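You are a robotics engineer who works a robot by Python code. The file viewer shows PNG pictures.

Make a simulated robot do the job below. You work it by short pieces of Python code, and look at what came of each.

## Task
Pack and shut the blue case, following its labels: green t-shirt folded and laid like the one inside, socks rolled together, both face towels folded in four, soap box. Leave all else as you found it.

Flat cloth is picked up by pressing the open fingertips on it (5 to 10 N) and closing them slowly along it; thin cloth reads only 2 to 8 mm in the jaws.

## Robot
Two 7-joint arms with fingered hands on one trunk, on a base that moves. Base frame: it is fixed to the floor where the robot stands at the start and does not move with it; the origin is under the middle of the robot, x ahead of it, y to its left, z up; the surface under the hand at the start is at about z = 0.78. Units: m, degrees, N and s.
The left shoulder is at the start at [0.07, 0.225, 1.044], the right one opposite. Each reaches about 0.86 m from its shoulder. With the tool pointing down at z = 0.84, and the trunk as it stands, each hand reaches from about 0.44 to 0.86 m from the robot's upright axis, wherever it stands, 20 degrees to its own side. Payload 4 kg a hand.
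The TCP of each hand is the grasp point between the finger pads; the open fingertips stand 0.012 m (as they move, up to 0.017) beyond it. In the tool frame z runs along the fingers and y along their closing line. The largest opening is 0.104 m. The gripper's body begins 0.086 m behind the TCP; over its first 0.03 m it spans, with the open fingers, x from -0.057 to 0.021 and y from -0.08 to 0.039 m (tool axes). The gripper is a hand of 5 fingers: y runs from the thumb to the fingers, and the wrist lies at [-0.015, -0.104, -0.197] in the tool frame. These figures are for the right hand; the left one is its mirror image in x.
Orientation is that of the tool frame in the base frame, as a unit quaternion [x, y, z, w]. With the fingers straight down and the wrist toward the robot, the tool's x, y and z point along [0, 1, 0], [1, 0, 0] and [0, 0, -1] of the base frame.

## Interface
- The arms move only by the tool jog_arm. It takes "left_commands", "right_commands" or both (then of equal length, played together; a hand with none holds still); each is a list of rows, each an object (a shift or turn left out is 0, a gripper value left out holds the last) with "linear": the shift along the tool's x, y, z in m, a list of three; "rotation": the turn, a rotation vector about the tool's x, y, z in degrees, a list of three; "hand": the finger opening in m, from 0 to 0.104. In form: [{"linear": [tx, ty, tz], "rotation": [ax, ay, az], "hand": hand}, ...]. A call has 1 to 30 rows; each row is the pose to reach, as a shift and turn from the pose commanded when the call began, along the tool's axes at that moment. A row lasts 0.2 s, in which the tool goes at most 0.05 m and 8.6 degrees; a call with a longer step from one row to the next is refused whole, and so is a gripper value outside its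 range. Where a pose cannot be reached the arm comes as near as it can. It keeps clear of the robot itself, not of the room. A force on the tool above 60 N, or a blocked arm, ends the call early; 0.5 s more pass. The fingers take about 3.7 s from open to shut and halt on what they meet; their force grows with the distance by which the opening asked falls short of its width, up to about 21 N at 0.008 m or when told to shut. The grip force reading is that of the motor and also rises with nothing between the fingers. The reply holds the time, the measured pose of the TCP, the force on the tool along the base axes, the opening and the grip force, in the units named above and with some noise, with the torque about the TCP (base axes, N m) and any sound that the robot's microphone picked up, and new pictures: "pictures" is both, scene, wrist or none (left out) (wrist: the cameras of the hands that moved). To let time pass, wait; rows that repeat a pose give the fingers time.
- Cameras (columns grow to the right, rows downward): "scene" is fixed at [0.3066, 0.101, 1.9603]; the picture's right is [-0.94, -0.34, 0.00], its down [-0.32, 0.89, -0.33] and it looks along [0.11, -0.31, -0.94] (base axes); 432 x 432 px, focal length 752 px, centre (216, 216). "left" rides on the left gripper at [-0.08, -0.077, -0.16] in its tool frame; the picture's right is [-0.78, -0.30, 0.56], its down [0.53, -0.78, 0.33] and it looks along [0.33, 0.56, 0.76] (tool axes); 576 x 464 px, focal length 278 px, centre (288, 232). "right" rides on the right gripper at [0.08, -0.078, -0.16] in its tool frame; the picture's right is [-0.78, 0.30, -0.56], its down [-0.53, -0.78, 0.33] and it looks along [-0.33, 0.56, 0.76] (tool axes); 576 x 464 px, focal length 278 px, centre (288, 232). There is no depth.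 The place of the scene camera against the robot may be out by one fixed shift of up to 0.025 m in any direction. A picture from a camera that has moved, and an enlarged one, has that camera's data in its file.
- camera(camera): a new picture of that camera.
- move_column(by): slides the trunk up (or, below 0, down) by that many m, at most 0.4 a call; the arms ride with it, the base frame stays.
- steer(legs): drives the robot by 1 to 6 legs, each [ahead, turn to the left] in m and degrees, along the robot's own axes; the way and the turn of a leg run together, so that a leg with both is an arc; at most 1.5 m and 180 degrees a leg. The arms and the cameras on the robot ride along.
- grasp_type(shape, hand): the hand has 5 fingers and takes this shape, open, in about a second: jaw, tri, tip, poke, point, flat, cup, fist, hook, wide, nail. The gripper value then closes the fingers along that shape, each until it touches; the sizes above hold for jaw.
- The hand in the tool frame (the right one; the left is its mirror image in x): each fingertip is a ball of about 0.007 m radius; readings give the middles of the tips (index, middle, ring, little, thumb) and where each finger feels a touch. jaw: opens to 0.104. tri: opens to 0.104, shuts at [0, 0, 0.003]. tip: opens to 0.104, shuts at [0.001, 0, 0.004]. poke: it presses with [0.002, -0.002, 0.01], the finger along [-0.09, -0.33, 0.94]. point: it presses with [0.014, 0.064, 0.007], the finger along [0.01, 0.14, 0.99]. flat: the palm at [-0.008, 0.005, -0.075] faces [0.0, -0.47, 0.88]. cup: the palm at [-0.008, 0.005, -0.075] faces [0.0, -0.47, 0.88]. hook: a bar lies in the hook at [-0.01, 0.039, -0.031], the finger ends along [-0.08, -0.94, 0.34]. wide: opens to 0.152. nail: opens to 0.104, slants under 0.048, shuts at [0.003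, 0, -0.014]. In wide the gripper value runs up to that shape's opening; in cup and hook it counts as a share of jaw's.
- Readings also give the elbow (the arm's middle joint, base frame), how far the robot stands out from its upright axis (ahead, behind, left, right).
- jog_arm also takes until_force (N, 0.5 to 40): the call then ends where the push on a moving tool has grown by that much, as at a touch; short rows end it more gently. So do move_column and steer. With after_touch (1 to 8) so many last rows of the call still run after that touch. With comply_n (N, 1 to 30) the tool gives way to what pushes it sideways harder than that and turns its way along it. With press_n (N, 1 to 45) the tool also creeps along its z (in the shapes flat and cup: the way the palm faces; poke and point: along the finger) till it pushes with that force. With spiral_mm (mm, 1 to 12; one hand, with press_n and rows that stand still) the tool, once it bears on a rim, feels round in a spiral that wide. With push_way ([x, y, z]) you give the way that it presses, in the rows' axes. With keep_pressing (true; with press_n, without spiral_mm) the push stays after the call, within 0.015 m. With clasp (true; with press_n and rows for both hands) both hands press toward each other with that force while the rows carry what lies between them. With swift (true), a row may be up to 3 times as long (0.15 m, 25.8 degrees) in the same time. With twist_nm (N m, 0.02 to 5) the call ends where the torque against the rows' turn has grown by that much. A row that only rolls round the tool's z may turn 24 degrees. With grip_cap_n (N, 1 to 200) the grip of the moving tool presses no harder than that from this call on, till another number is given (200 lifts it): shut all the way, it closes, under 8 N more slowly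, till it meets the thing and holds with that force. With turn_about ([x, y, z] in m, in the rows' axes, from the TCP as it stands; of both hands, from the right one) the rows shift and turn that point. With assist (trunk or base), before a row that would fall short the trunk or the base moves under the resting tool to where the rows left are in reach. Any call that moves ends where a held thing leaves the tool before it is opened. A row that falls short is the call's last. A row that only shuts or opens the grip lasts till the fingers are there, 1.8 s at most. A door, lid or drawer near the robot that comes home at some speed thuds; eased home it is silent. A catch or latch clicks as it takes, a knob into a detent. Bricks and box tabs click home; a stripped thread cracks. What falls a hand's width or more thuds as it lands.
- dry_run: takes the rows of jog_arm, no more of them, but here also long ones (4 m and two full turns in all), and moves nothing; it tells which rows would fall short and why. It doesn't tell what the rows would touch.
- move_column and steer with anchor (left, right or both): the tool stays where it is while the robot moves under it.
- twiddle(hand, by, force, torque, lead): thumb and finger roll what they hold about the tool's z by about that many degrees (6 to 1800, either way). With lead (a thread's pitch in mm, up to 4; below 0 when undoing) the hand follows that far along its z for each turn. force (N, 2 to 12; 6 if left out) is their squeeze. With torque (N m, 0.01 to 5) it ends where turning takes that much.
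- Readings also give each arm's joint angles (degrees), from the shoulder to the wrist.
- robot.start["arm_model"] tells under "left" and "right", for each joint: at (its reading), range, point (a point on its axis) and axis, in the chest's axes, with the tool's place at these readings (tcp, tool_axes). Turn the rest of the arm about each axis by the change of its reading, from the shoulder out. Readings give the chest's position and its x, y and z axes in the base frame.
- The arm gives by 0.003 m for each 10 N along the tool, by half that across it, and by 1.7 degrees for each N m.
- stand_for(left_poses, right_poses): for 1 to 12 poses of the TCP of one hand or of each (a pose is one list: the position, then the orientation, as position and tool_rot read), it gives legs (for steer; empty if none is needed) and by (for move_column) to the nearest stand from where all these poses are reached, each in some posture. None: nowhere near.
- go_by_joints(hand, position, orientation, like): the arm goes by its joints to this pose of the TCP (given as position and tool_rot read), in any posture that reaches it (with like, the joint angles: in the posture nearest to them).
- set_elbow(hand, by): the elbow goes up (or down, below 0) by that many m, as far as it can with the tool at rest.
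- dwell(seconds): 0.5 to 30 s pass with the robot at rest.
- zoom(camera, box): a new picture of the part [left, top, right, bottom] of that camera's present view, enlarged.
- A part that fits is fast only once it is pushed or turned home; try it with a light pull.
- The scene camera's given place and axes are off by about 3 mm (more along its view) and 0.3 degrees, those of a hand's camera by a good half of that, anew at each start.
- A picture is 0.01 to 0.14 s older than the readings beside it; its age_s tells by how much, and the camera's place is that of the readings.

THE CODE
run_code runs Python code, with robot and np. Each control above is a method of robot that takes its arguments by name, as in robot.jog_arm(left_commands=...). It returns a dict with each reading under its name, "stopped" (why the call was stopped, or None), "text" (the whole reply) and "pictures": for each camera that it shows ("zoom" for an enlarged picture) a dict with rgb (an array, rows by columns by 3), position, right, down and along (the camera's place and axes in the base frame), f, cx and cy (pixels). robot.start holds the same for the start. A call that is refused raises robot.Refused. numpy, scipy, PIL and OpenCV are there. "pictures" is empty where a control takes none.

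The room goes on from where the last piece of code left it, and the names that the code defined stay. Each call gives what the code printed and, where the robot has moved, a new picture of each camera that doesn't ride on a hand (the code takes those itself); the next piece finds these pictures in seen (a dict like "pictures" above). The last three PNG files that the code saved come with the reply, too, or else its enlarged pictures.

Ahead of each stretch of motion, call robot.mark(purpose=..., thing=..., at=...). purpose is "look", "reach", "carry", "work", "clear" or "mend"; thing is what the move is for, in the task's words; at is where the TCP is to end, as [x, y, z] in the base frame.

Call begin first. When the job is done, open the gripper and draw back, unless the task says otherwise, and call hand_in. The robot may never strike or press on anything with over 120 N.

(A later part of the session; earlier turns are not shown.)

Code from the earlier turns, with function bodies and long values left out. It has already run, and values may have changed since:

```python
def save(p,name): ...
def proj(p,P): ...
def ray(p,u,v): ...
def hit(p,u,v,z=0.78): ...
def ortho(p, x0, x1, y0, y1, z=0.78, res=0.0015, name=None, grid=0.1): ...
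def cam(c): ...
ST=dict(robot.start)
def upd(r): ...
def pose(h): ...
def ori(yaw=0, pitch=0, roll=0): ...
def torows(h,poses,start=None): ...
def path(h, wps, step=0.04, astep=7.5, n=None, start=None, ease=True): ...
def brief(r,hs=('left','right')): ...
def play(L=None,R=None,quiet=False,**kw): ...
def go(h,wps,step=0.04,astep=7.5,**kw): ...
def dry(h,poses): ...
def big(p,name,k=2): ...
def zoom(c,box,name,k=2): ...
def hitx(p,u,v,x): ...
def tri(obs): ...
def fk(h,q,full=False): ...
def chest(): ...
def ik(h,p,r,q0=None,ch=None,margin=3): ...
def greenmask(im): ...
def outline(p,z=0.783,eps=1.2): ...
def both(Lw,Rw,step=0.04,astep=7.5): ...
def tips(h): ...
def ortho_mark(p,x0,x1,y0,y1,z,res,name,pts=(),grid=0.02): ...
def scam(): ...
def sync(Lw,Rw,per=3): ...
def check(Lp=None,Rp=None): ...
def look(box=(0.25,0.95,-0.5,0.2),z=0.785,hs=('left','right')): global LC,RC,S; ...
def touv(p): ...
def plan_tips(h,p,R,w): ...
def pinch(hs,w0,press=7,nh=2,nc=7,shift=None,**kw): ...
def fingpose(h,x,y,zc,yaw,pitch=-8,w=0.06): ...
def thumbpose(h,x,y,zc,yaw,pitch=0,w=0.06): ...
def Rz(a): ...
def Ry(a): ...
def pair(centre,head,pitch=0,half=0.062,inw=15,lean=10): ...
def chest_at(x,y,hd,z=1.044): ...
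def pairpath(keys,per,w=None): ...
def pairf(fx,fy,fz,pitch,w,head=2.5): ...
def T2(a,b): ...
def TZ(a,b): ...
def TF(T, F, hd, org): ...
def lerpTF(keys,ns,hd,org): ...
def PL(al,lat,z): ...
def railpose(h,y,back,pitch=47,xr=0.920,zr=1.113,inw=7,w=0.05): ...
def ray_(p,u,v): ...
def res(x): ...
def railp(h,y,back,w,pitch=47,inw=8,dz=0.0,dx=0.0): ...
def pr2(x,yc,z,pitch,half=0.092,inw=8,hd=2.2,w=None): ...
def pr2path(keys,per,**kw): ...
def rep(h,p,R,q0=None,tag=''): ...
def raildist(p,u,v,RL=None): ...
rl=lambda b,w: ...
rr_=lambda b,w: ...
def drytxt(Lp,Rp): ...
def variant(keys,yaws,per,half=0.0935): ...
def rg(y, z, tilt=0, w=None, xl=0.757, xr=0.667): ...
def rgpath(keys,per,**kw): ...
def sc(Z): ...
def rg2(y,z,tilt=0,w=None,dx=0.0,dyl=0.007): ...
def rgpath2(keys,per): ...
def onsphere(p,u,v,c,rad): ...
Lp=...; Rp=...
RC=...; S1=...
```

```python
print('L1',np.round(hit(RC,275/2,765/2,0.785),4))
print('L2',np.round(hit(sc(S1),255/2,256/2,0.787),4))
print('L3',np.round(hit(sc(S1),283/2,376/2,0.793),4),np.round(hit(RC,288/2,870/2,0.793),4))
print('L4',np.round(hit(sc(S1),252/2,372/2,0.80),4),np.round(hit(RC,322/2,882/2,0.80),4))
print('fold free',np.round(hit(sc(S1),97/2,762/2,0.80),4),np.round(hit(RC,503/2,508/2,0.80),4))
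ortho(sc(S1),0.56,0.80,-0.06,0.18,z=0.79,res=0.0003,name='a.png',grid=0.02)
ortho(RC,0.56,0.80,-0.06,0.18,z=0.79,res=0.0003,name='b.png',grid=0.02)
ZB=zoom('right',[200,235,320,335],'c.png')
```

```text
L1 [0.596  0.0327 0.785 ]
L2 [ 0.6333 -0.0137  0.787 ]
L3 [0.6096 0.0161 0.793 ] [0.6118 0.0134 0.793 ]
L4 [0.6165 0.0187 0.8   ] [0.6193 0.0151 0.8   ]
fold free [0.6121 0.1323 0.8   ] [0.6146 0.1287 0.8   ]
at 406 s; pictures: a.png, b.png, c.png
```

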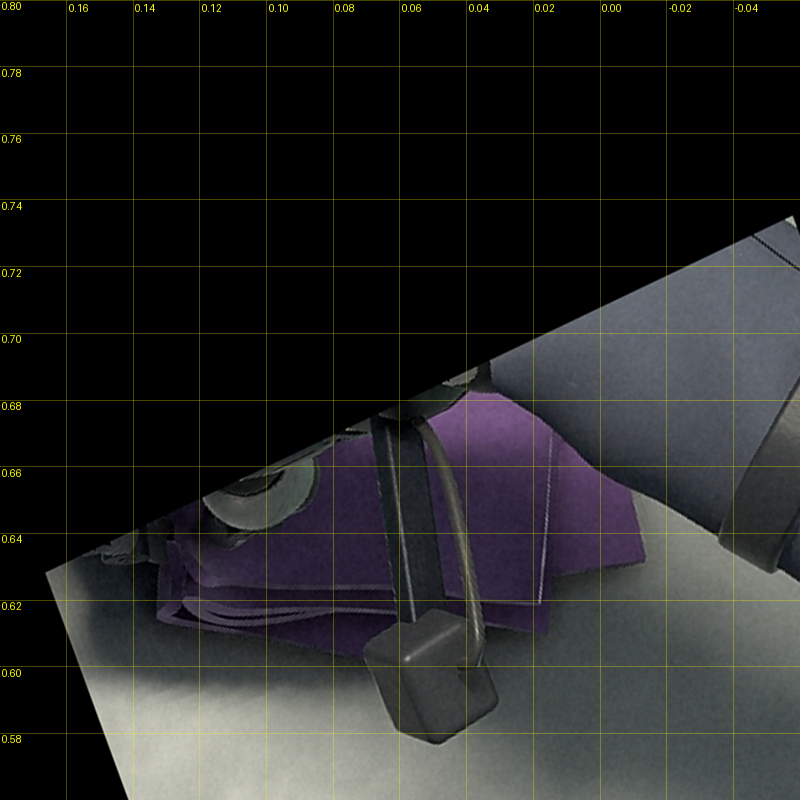

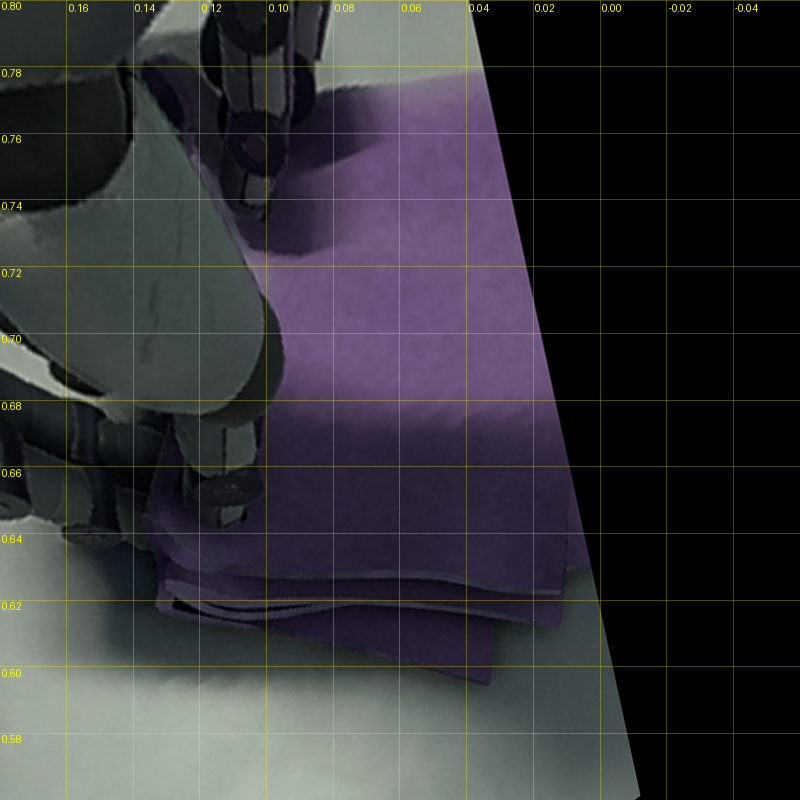

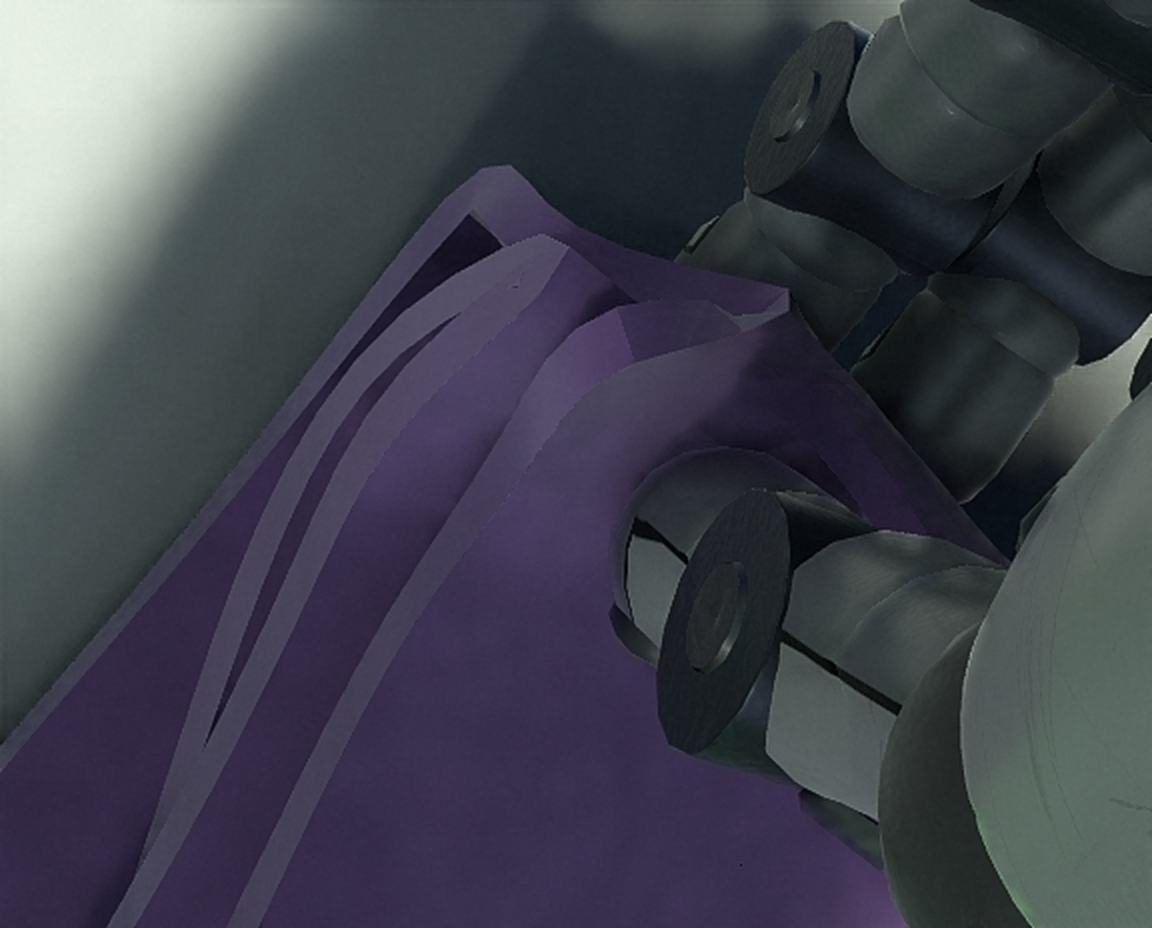

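```python
robot.mark(purpose='mend',thing='purple face towel',at=[0.62,0.018,0.80])
_,b1=rg2(0.132,0.813,9,0.034,-0.025); _,b2=rg2(0.128,0.852,6,0.046,-0.028)
Rw=[b1,b2,((0.625,0.07,0.862),ori(110,-2),0.047),((0.620,0.02,0.85),ori(128,0),0.047)]
_,Rp=sync(None,Rw,[4,2,3,3])
print(drytxt(None,Rp+[(np.array([0.62,0.018,0.795]),ori(128,0),0.047)]))
if check(None,Rp):
    r=play(None,Rp)
    r=upd(robot.grasp_type(shape='tip',hand='right')); brief(r,['right']); print(ST['right_fingertips'])
    LC=cam('left'); RC=cam('right'); big(LC,'a.png'); big(RC,'b.png'); S1=zoom('scene',[0,272,160,432],'c.png')
```

```text
every row is in reach
t 409.0 stopped: None
  right [0.6191 0.0196 0.8488] y [-0.61  0.79  0.01] z [-0.01  0.01 -1.  ] F [-0.9, -0.1, 1.6] w 0.0451 gf 0.1 J [85.7, 3.9, -81.6, 57.6, 119.0, -87.9, -80.0] elb [0.47, -0.268, 1.024]
   right joints allow a turn about the tool's z of: [230.0, -40.0]
t 409.9 stopped: None
  right [0.619  0.0201 0.8487] y [-0.61  0.79  0.01] z [-0.01  0.01 -1.  ] F [-1.0, -0.1, 2.2] w 0.0984 gf 0.0 J [85.7, 3.9, -81.6, 57.5, 119.0, -87.9, -80.0] elb [0.47, -0.267, 1.023]
[[0.0011, 0.0583, 0.0023], [-0.0091, -0.0027, -0.0428], [-0.0254, -0.0071, -0.0527], [-0.0369, -0.0088, -0.0577], [0.0005, -0.0594, 0.0021]]
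at 410 s; pictures: scene, a.png, b.png, c.png
```

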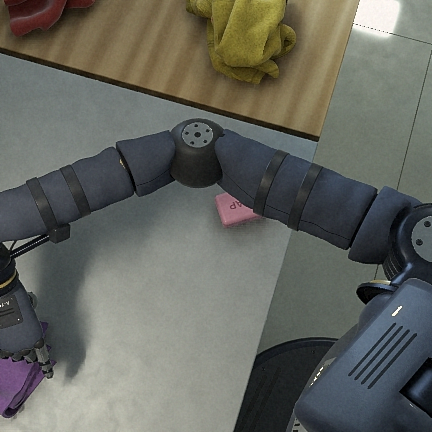

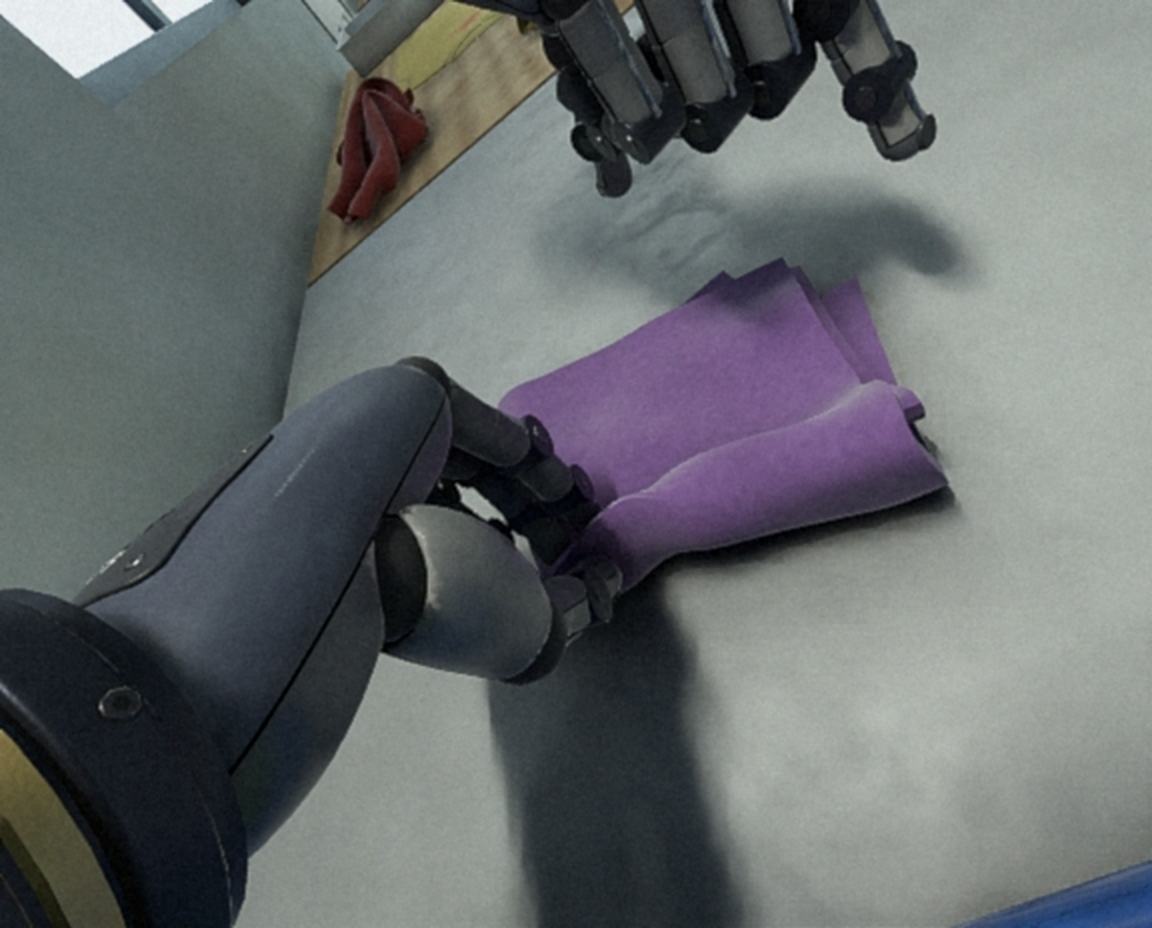

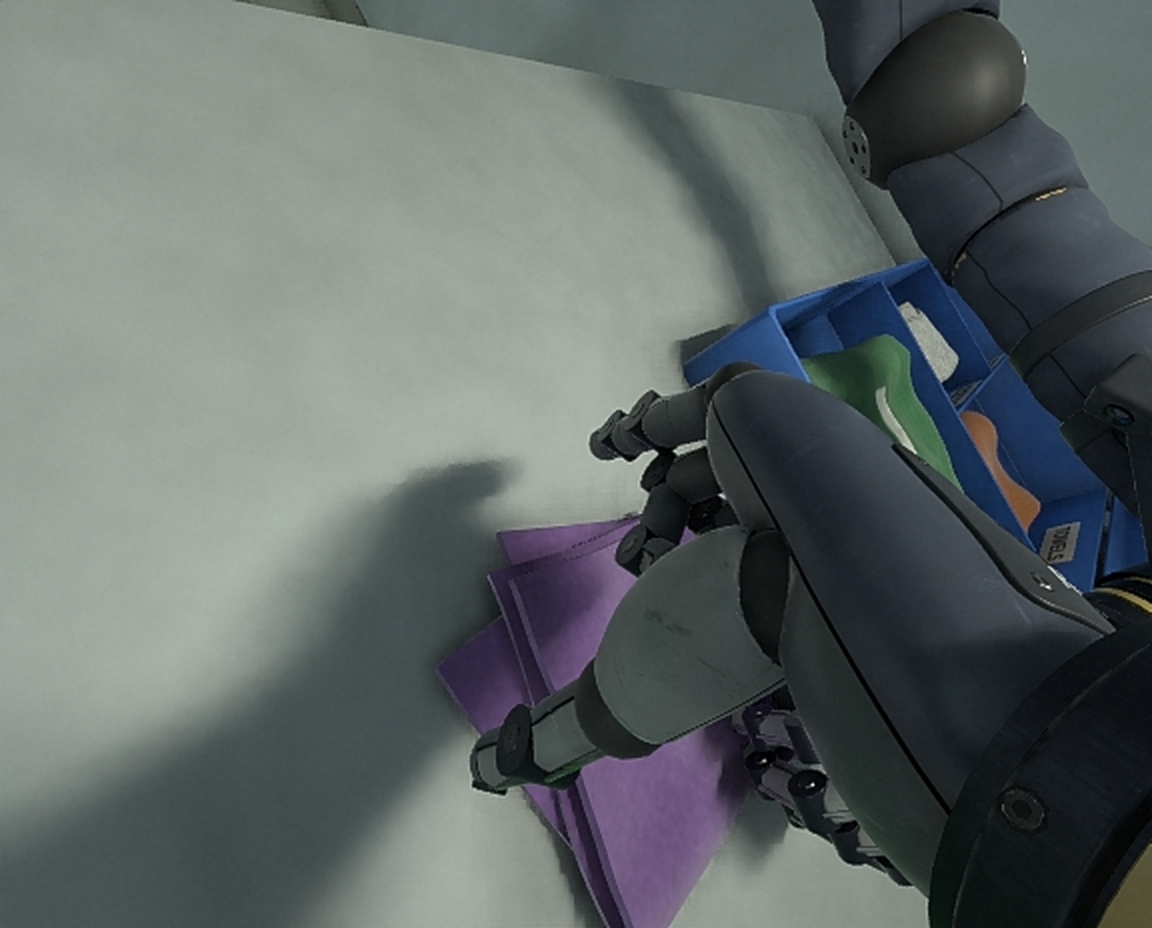

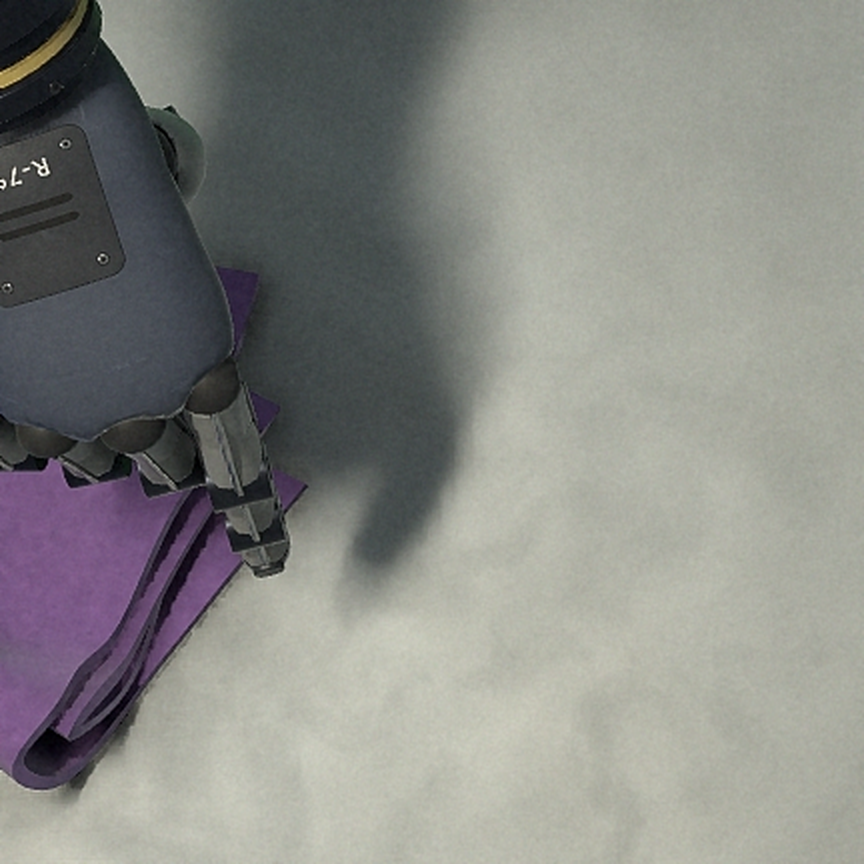

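```python
for nm,a,b,c in[('L1',(857,277),(497,532),(307,487)),('L2',(724,270),(436,669),(258,273)),('L3',(799,266),(488,576),(280,407)),('L4',(783,257),(510,581),None)]:
    o=[(LC,a[0]/2,a[1]/2),(RC,b[0]/2,b[1]/2)]
    q,e=tri(o); print(nm,np.round(q,4),e, None if c is None else np.round(hit(sc(S1),c[0]/2,c[1]/2,q[2]),4))
ortho(RC,0.57,0.79,-0.05,0.17,z=0.787,res=0.00025,name='a.png',grid=0.02)
ortho(LC,0.57,0.79,-0.05,0.17,z=0.79,res=0.00025,name='b.png',grid=0.02)
```

```text
L1 [0.5947 0.04   0.7837] [0.0004, 0.0004] [0.5924 0.0421 0.7837]
L2 [ 0.633  -0.0112  0.7849] [0.001, 0.001] [ 0.631  -0.0097  0.7849]
L3 [0.6099 0.023  0.7907] [0.0009, 0.0009] [0.6073 0.0243 0.7907]
L4 [0.6154 0.0254 0.8015] [0.0011, 0.0011] None
at 410 s; pictures: a.png, b.png
```

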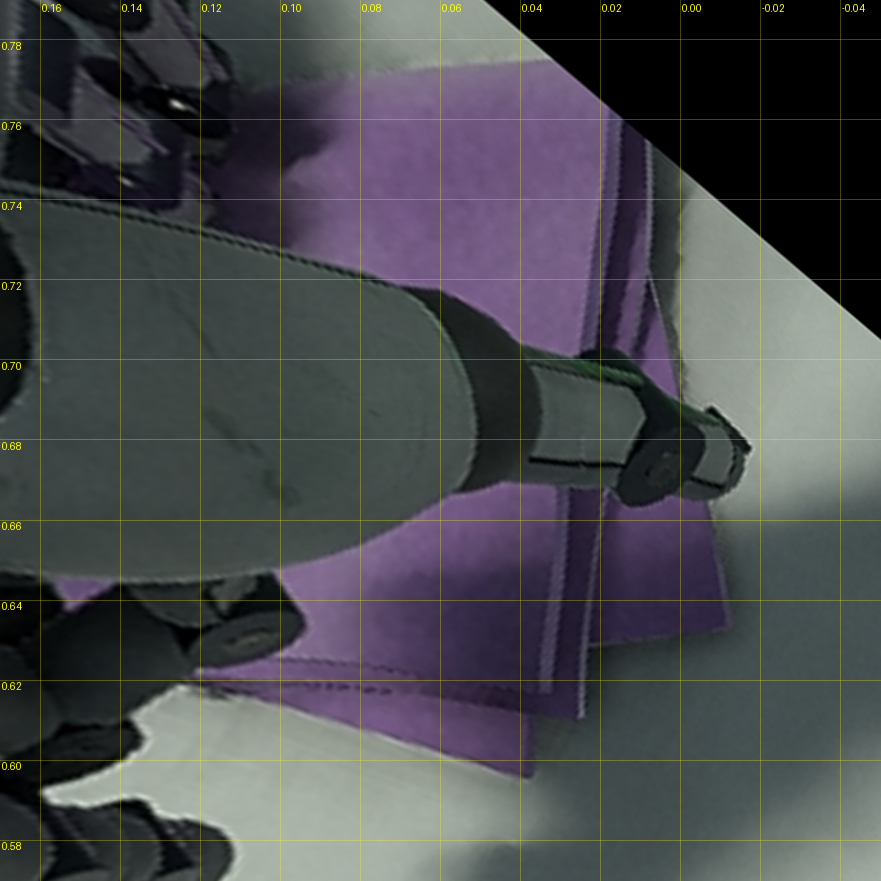

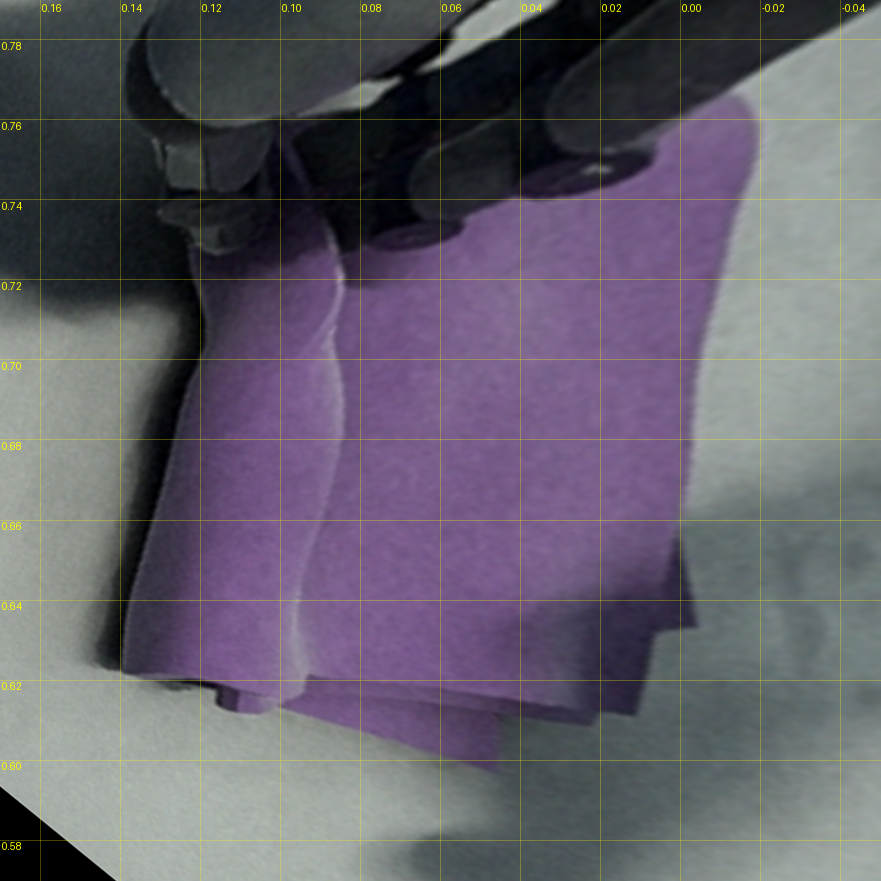

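```python
c0=np.array([0.6208,0.0235]); R0=ori(126,0)
_,Rp=sync(None,[((c0[0],c0[1],0.825),R0,0.052),((c0[0],c0[1],0.7975),R0,0.052)],[7,3])
r=play(None,Rp); print(np.round(tips('right'),4))
RC=cam('right'); ZB=zoom('right',[200,200,360,360],'a.png'); ZA=zoom('left',[330,80,470,200],'b.png')
```

```text
t 412.4 stopped: None
  right [0.6209 0.0228 0.7969] y [-0.59  0.81  0.  ] z [-0.  0. -1.] F [0.1, -0.2, 0.8] w 0.0512 gf 0.0 J [81.6, 3.3, -84.5, 56.4, 116.9, -83.5, -81.9] elb [0.468, -0.264, 1.0]
   right joints allow a turn about the tool's z of: [220.0, -40.0]
[[ 0.6014  0.0501  0.7927]
 [ 0.6303  0.0262  0.8437]
 [ 0.646   0.0321  0.8515]
 [ 0.6557  0.0383  0.8582]
 [ 0.6407 -0.0049  0.7937]]
at 412 s; pictures: scene, a.png, b.png
```

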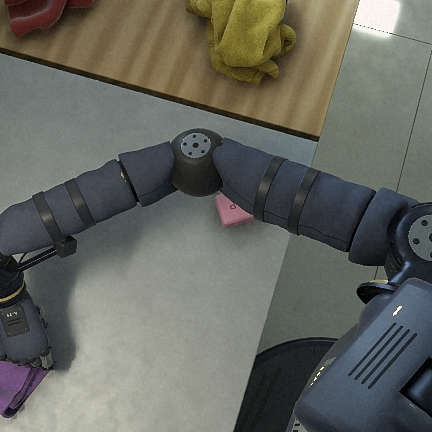

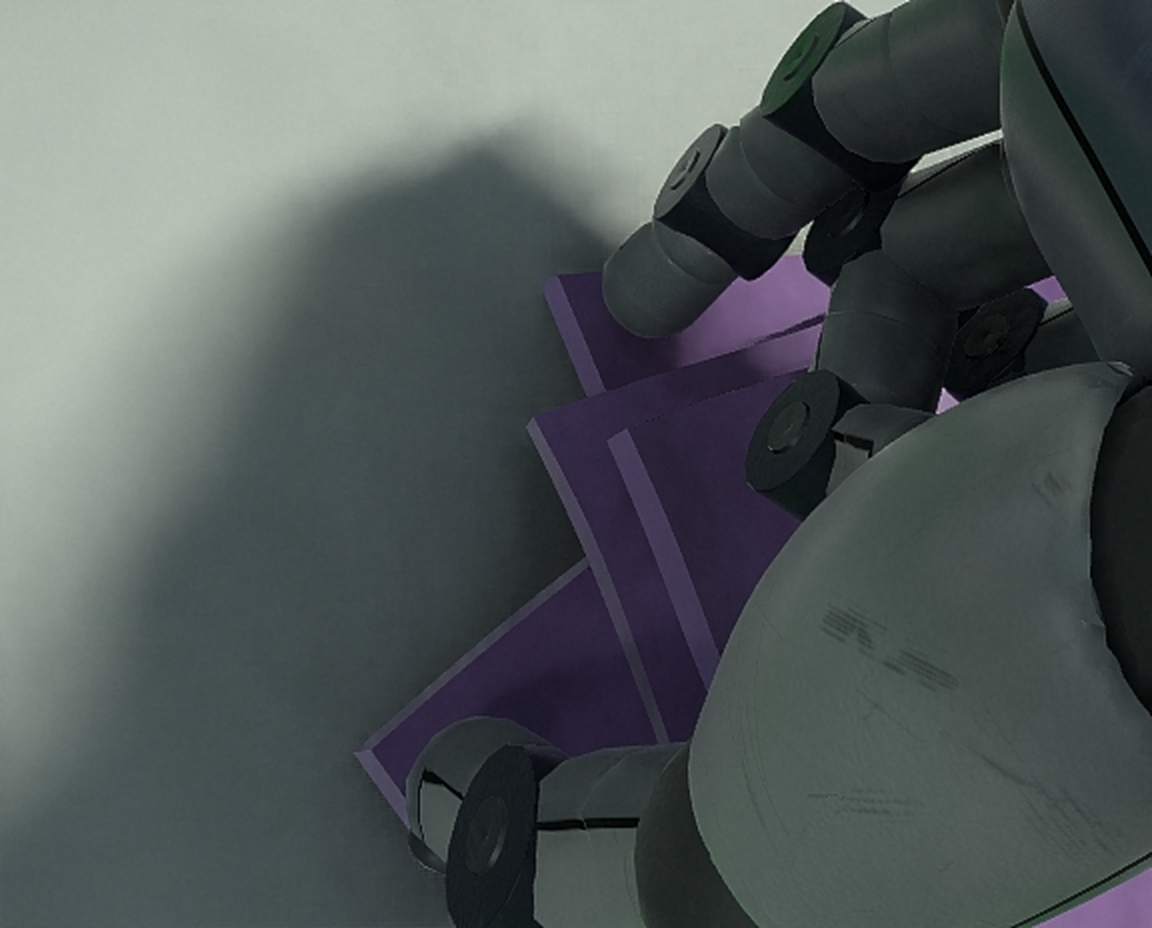

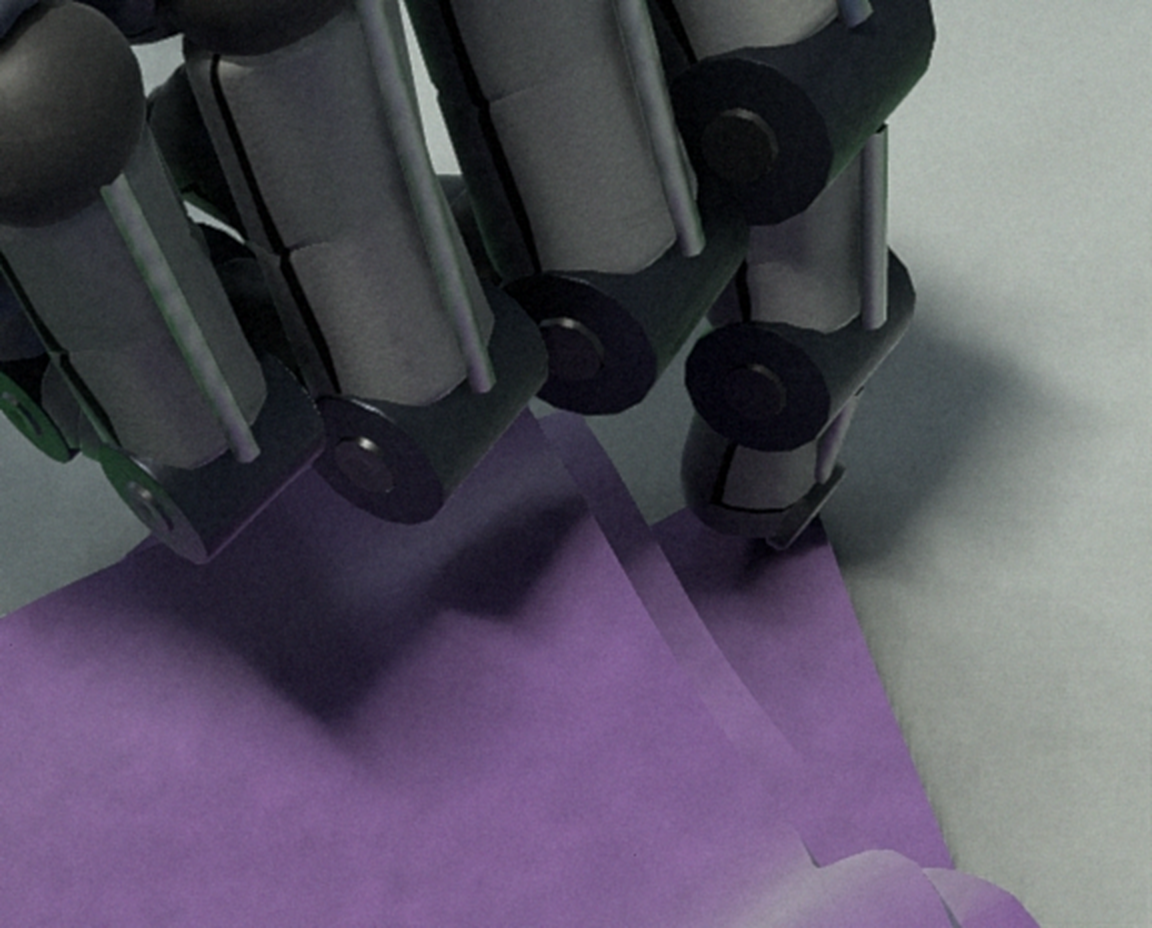

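```python
rows=[{'linear':[0,0,0],'hand':0.052}]*3
n=10
for i in range(1,n+1):
    rows.append({'linear':[0.0055*i/n,0.0025*i/n,0],'hand':round(0.052-0.040*i/n,4)})
rows.append(rows[-1])
r=upd(robot.jog_arm(right_commands=rows,press_n=4.5)); brief(r,['right']); print(np.round(tips('right'),4))
RC=cam('right'); LC=cam('left'); ZB=zoom('right',[200,200,360,360],'a.png'); big(LC,'b.png'); S1=zoom('scene',[0,312,120,432],'c.png')
```

```text
t 418.7 stopped: None
  right [0.6151 0.0225 0.793 ] y [-0.59  0.81  0.  ] z [-0.  0. -1.] F [-1.2, -0.9, 6.5] w 0.0137 gf 0.1 J [80.8, 4.2, -84.2, 58.5, 116.2, -82.7, -81.1] elb [0.466, -0.269, 0.996]
   right joints allow a turn about the tool's z of: [230.0, -50.0]
[[0.6075 0.0309 0.7899]
 [0.6243 0.0253 0.8445]
 [0.639  0.0322 0.8502]
 [0.65   0.0369 0.8548]
 [0.6227 0.0121 0.7906]]
at 419 s; pictures: scene, a.png, b.png, c.png
```

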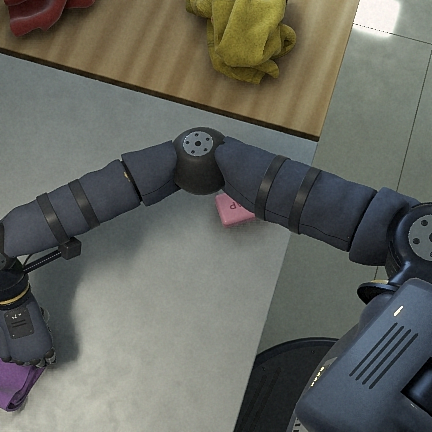

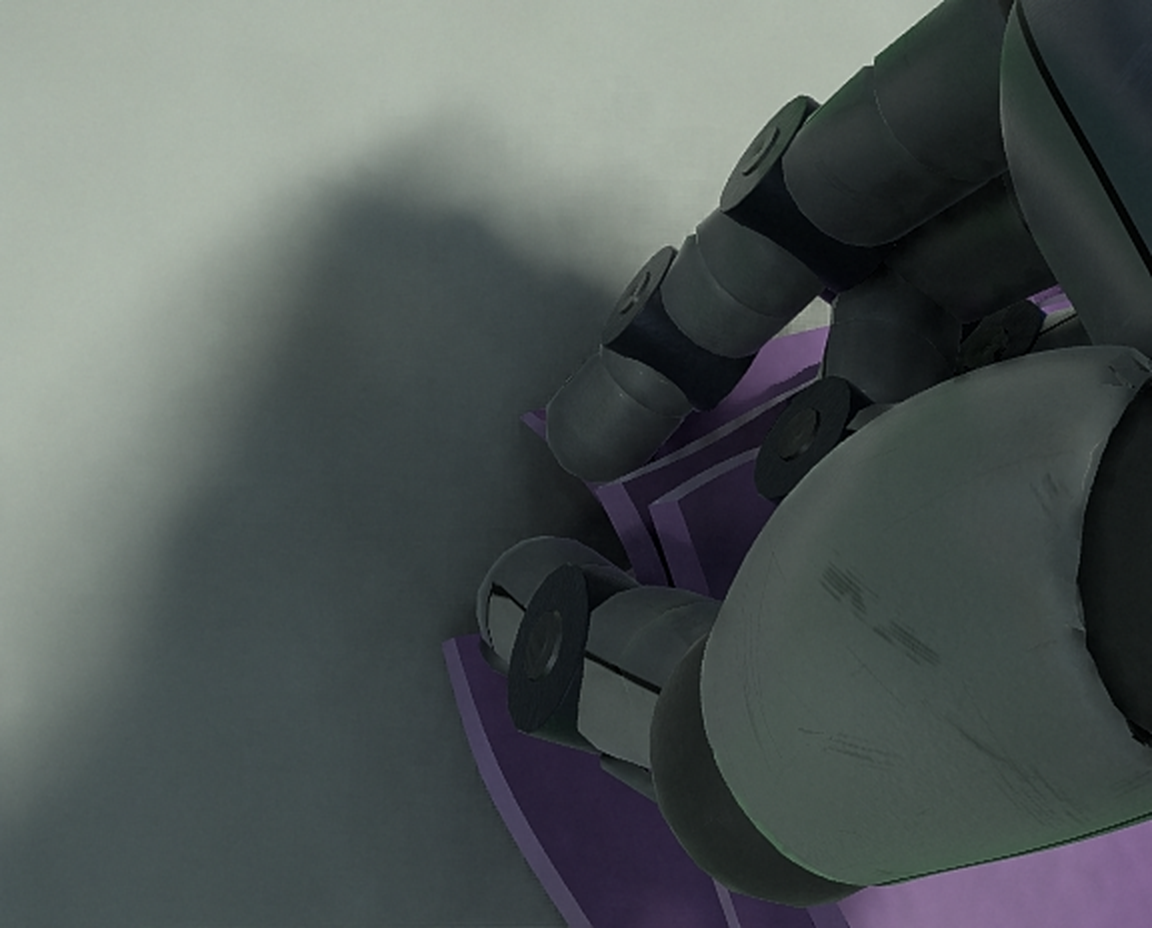

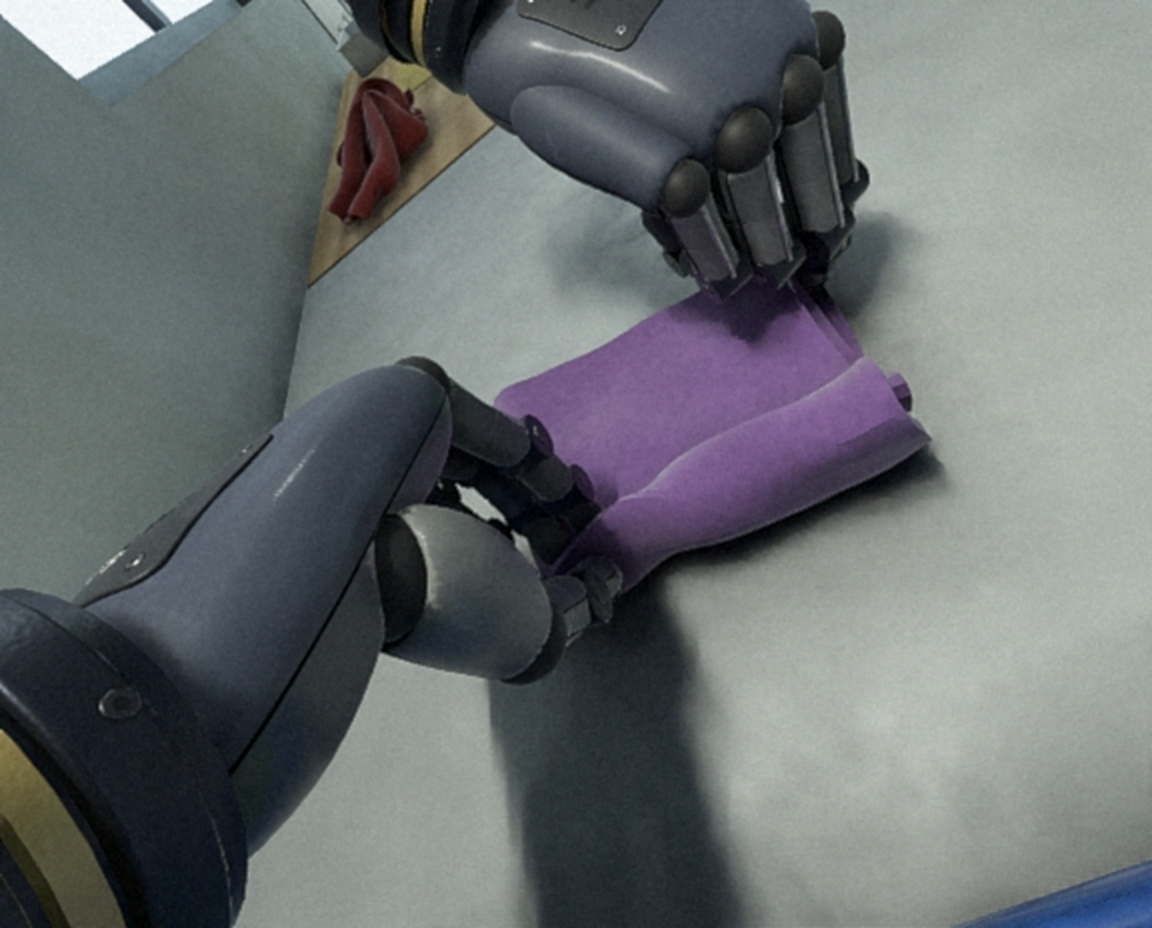

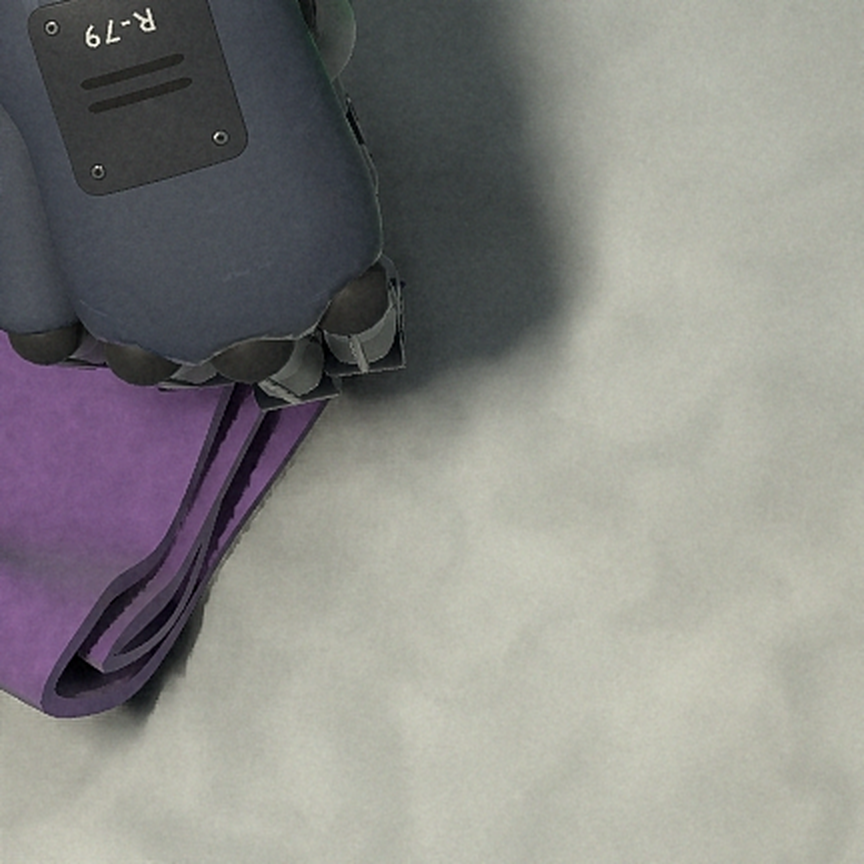

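```python
for nm,u,v,z in[('L1',521,418,0.784),('L2',444,643,0.785),('L3',597,490,0.794),('L4',650,505,0.803),('L2 edge',570,925,0.786)]:
    print(nm,np.round(hit(ZB,u/2,v/2,z),4))
ortho(RC,0.57,0.79,-0.05,0.17,z=0.787,res=0.00025,name='a.png',grid=0.02)
```

```text
L1 [0.6039 0.0238 0.784 ]
L2 [6.22e-01 3.00e-04 7.85e-01]
L3 [0.6152 0.0222 0.794 ]
L4 [0.6187 0.0215 0.803 ]
L2 edge [ 0.6555 -0.0016  0.786 ]
at 419 s; pictures: a.png
```

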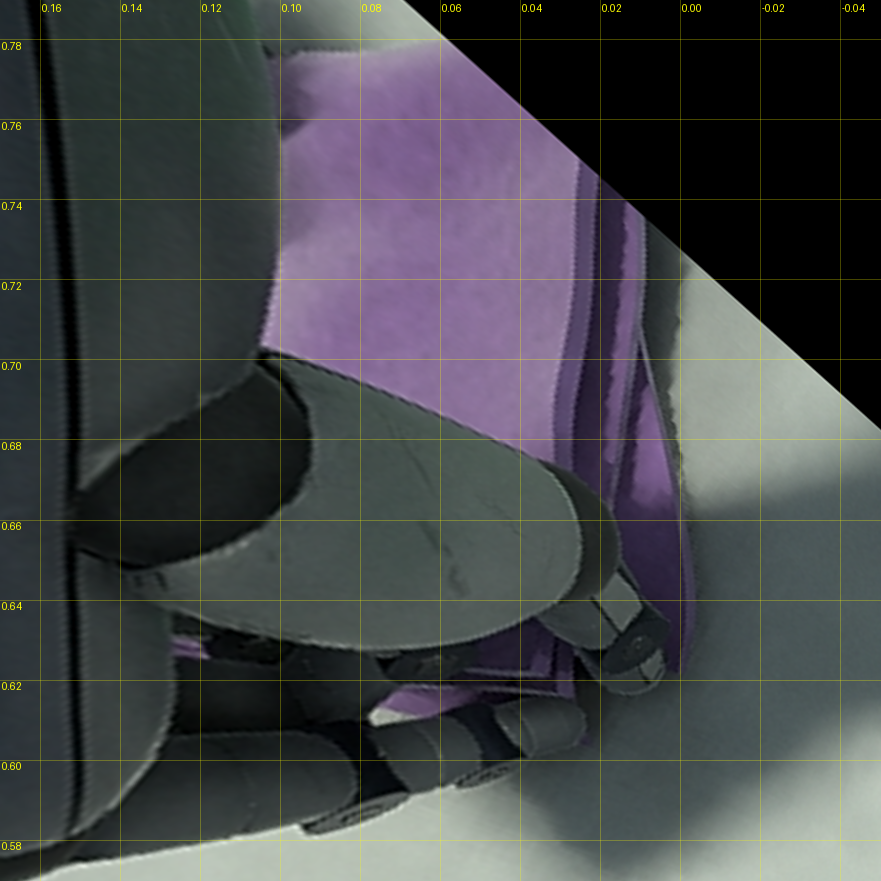

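```python
robot.mark(purpose='clear',thing='purple face towel',at=[0.61,0.01,0.84])
_,Rp=sync(None,[((0.615,0.0222,0.812),R0,0.016),((0.612,0.012,0.84),R0,0.04)],[2,3])
r=play(None,Rp)
RC=cam('right'); LC=cam('left'); ZB=zoom('right',[180,220,340,380],'a.png'); big(LC,'b.png'); ortho(RC,0.57,0.79,-0.05,0.17,z=0.787,res=0.00025,name='c.png',grid=0.02)
```

```text
t 420.1 stopped: None
  right [0.6117 0.0118 0.8374] y [-0.59  0.81 -0.01] z [ 0.   -0.01 -1.  ] F [-0.8, 1.0, 0.2] w 0.0393 gf 0.0 J [84.1, 6.6, -81.6, 62.4, 116.9, -85.8, -77.2] elb [0.467, -0.283, 1.016]
   right joints allow a turn about the tool's z of: [240.0, -60.0]
at 420 s; pictures: scene, a.png, b.png, c.png
```

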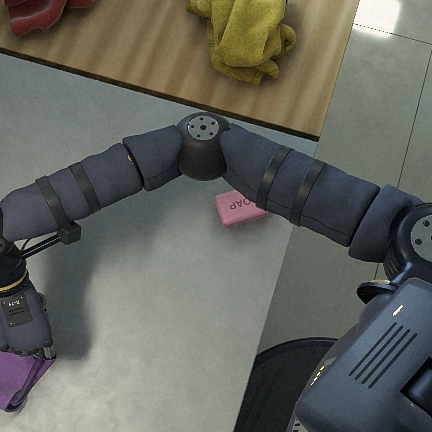

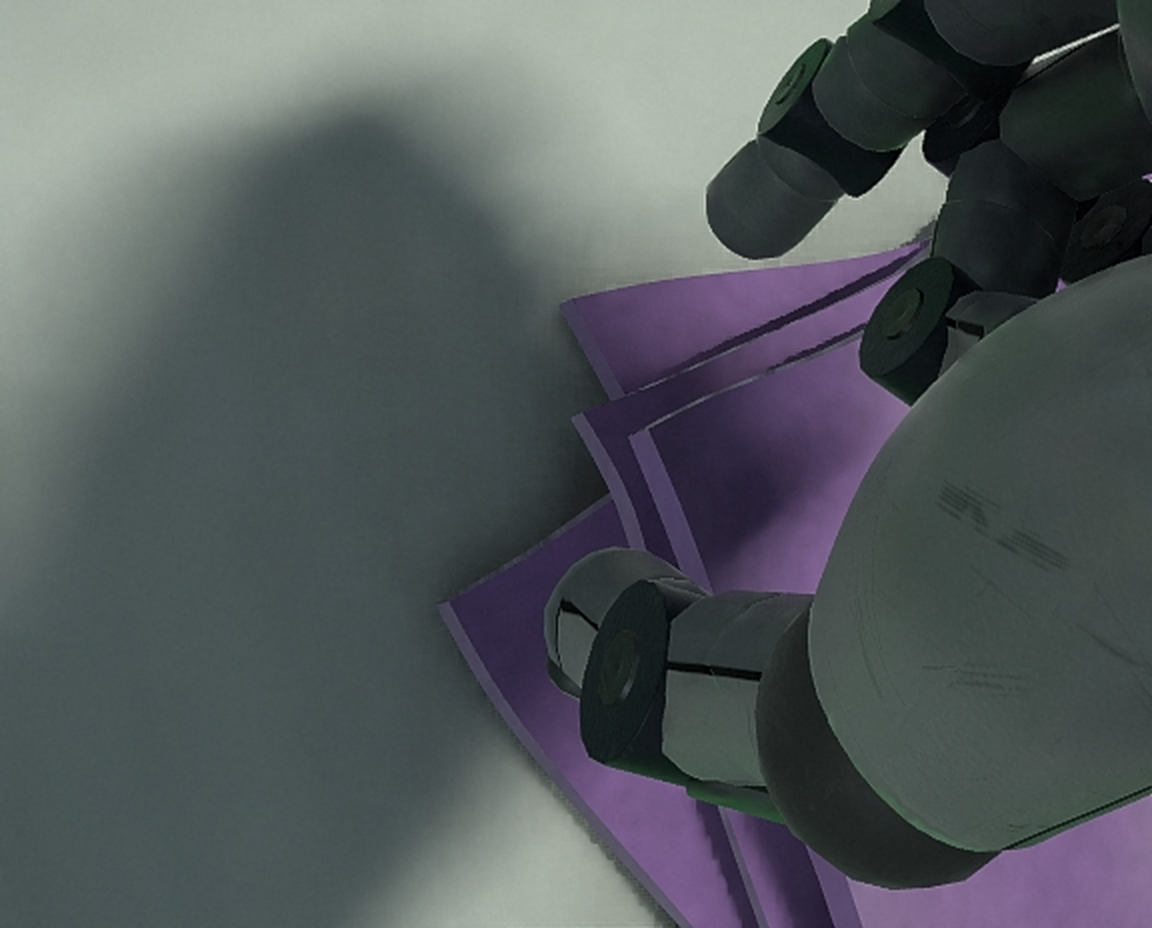

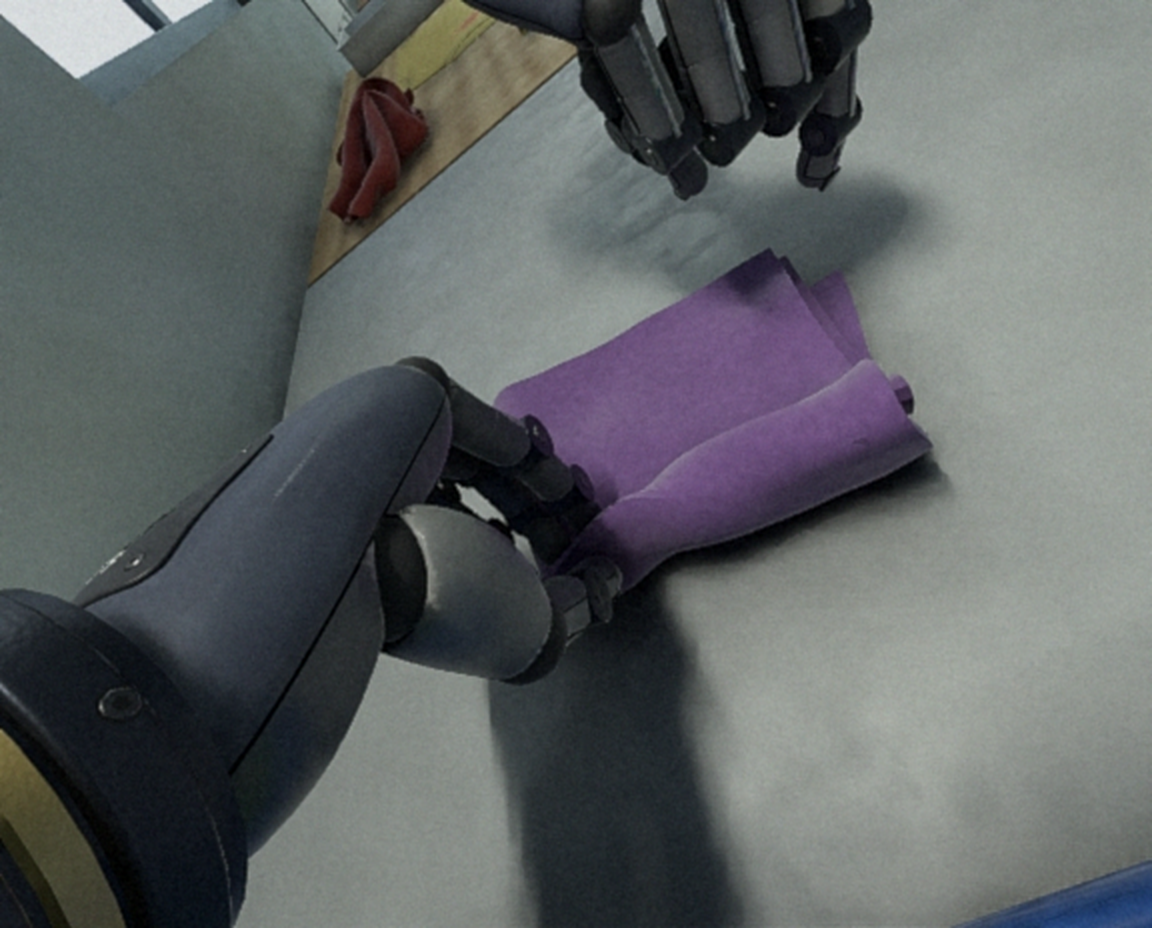

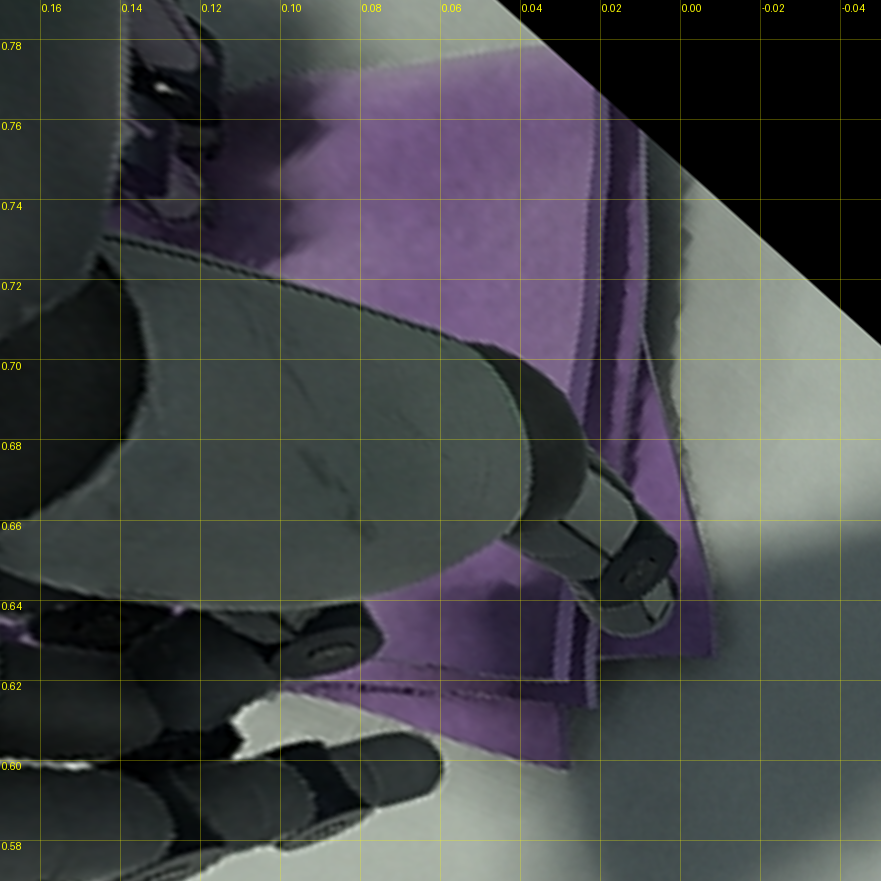

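```python
robot.mark(purpose='mend',thing='purple face towel',at=[0.62,0.008,0.794])
def tipose(T,I,z):
    T=np.array(T);I=np.array(I); d=I-T; hd=np.degrees(np.arctan2(d[1],d[0]))%360; m=(T+I)/2
    return (np.array([m[0],m[1],z]),ori(hd,0),round(float(np.linalg.norm(d)-0.0145),4))
T0,I0=np.array([0.650,0.003]),np.array([0.604,0.039]); T1,I1=np.array([0.630,0.011]),np.array([0.609,0.006])
a=tipose(T0,I0,0.7975)
_,Rp=sync(None,[((a[0][0],a[0][1],0.818),a[1],a[2]),a],[3,2])
n=12
Rq=[tipose(T0+(T1-T0)*s+np.array([0.004,0])*np.sin(np.pi*s),I0+(I1-I0)*s-np.array([0.003,0])*np.sin(np.pi*s),0.7975) for s in np.arange(1,n+1)/n]
for q in Rq: print(np.round(q[0],4),round(np.degrees(np.arctan2(*q[1].apply([0,1,0])[1::-1]))%360,1),q[2])
print(drytxt(None,Rp+Rq))
```

```text
[0.6265 0.02   0.7975] 144.5 0.0416
[0.626  0.0189 0.7975] 147.2 0.0394
[0.6255 0.0179 0.7975] 150.1 0.0371
[0.6249 0.0168 0.7975] 152.9 0.0346
[0.6244 0.0158 0.7975] 155.9 0.0319
[0.6238 0.0148 0.7975] 159.1 0.0289
[0.6231 0.0137 0.7975] 162.4 0.0255
[0.6224 0.0127 0.7975] 166.2 0.0219
[0.6217 0.0116 0.7975] 170.7 0.0181
[0.621  0.0106 0.7975] 176.3 0.0142
[0.6203 0.0095 0.7975] 183.6 0.0104
[0.6195 0.0085 0.7975] 193.4 0.0071
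right hand would fall short: row 17 (row 17: the arm would meet the robot's body; short by 0.002 m and 11.0 degrees; no clear posture reaches the last pose from here; it
at 420 s; pictures: scene
```

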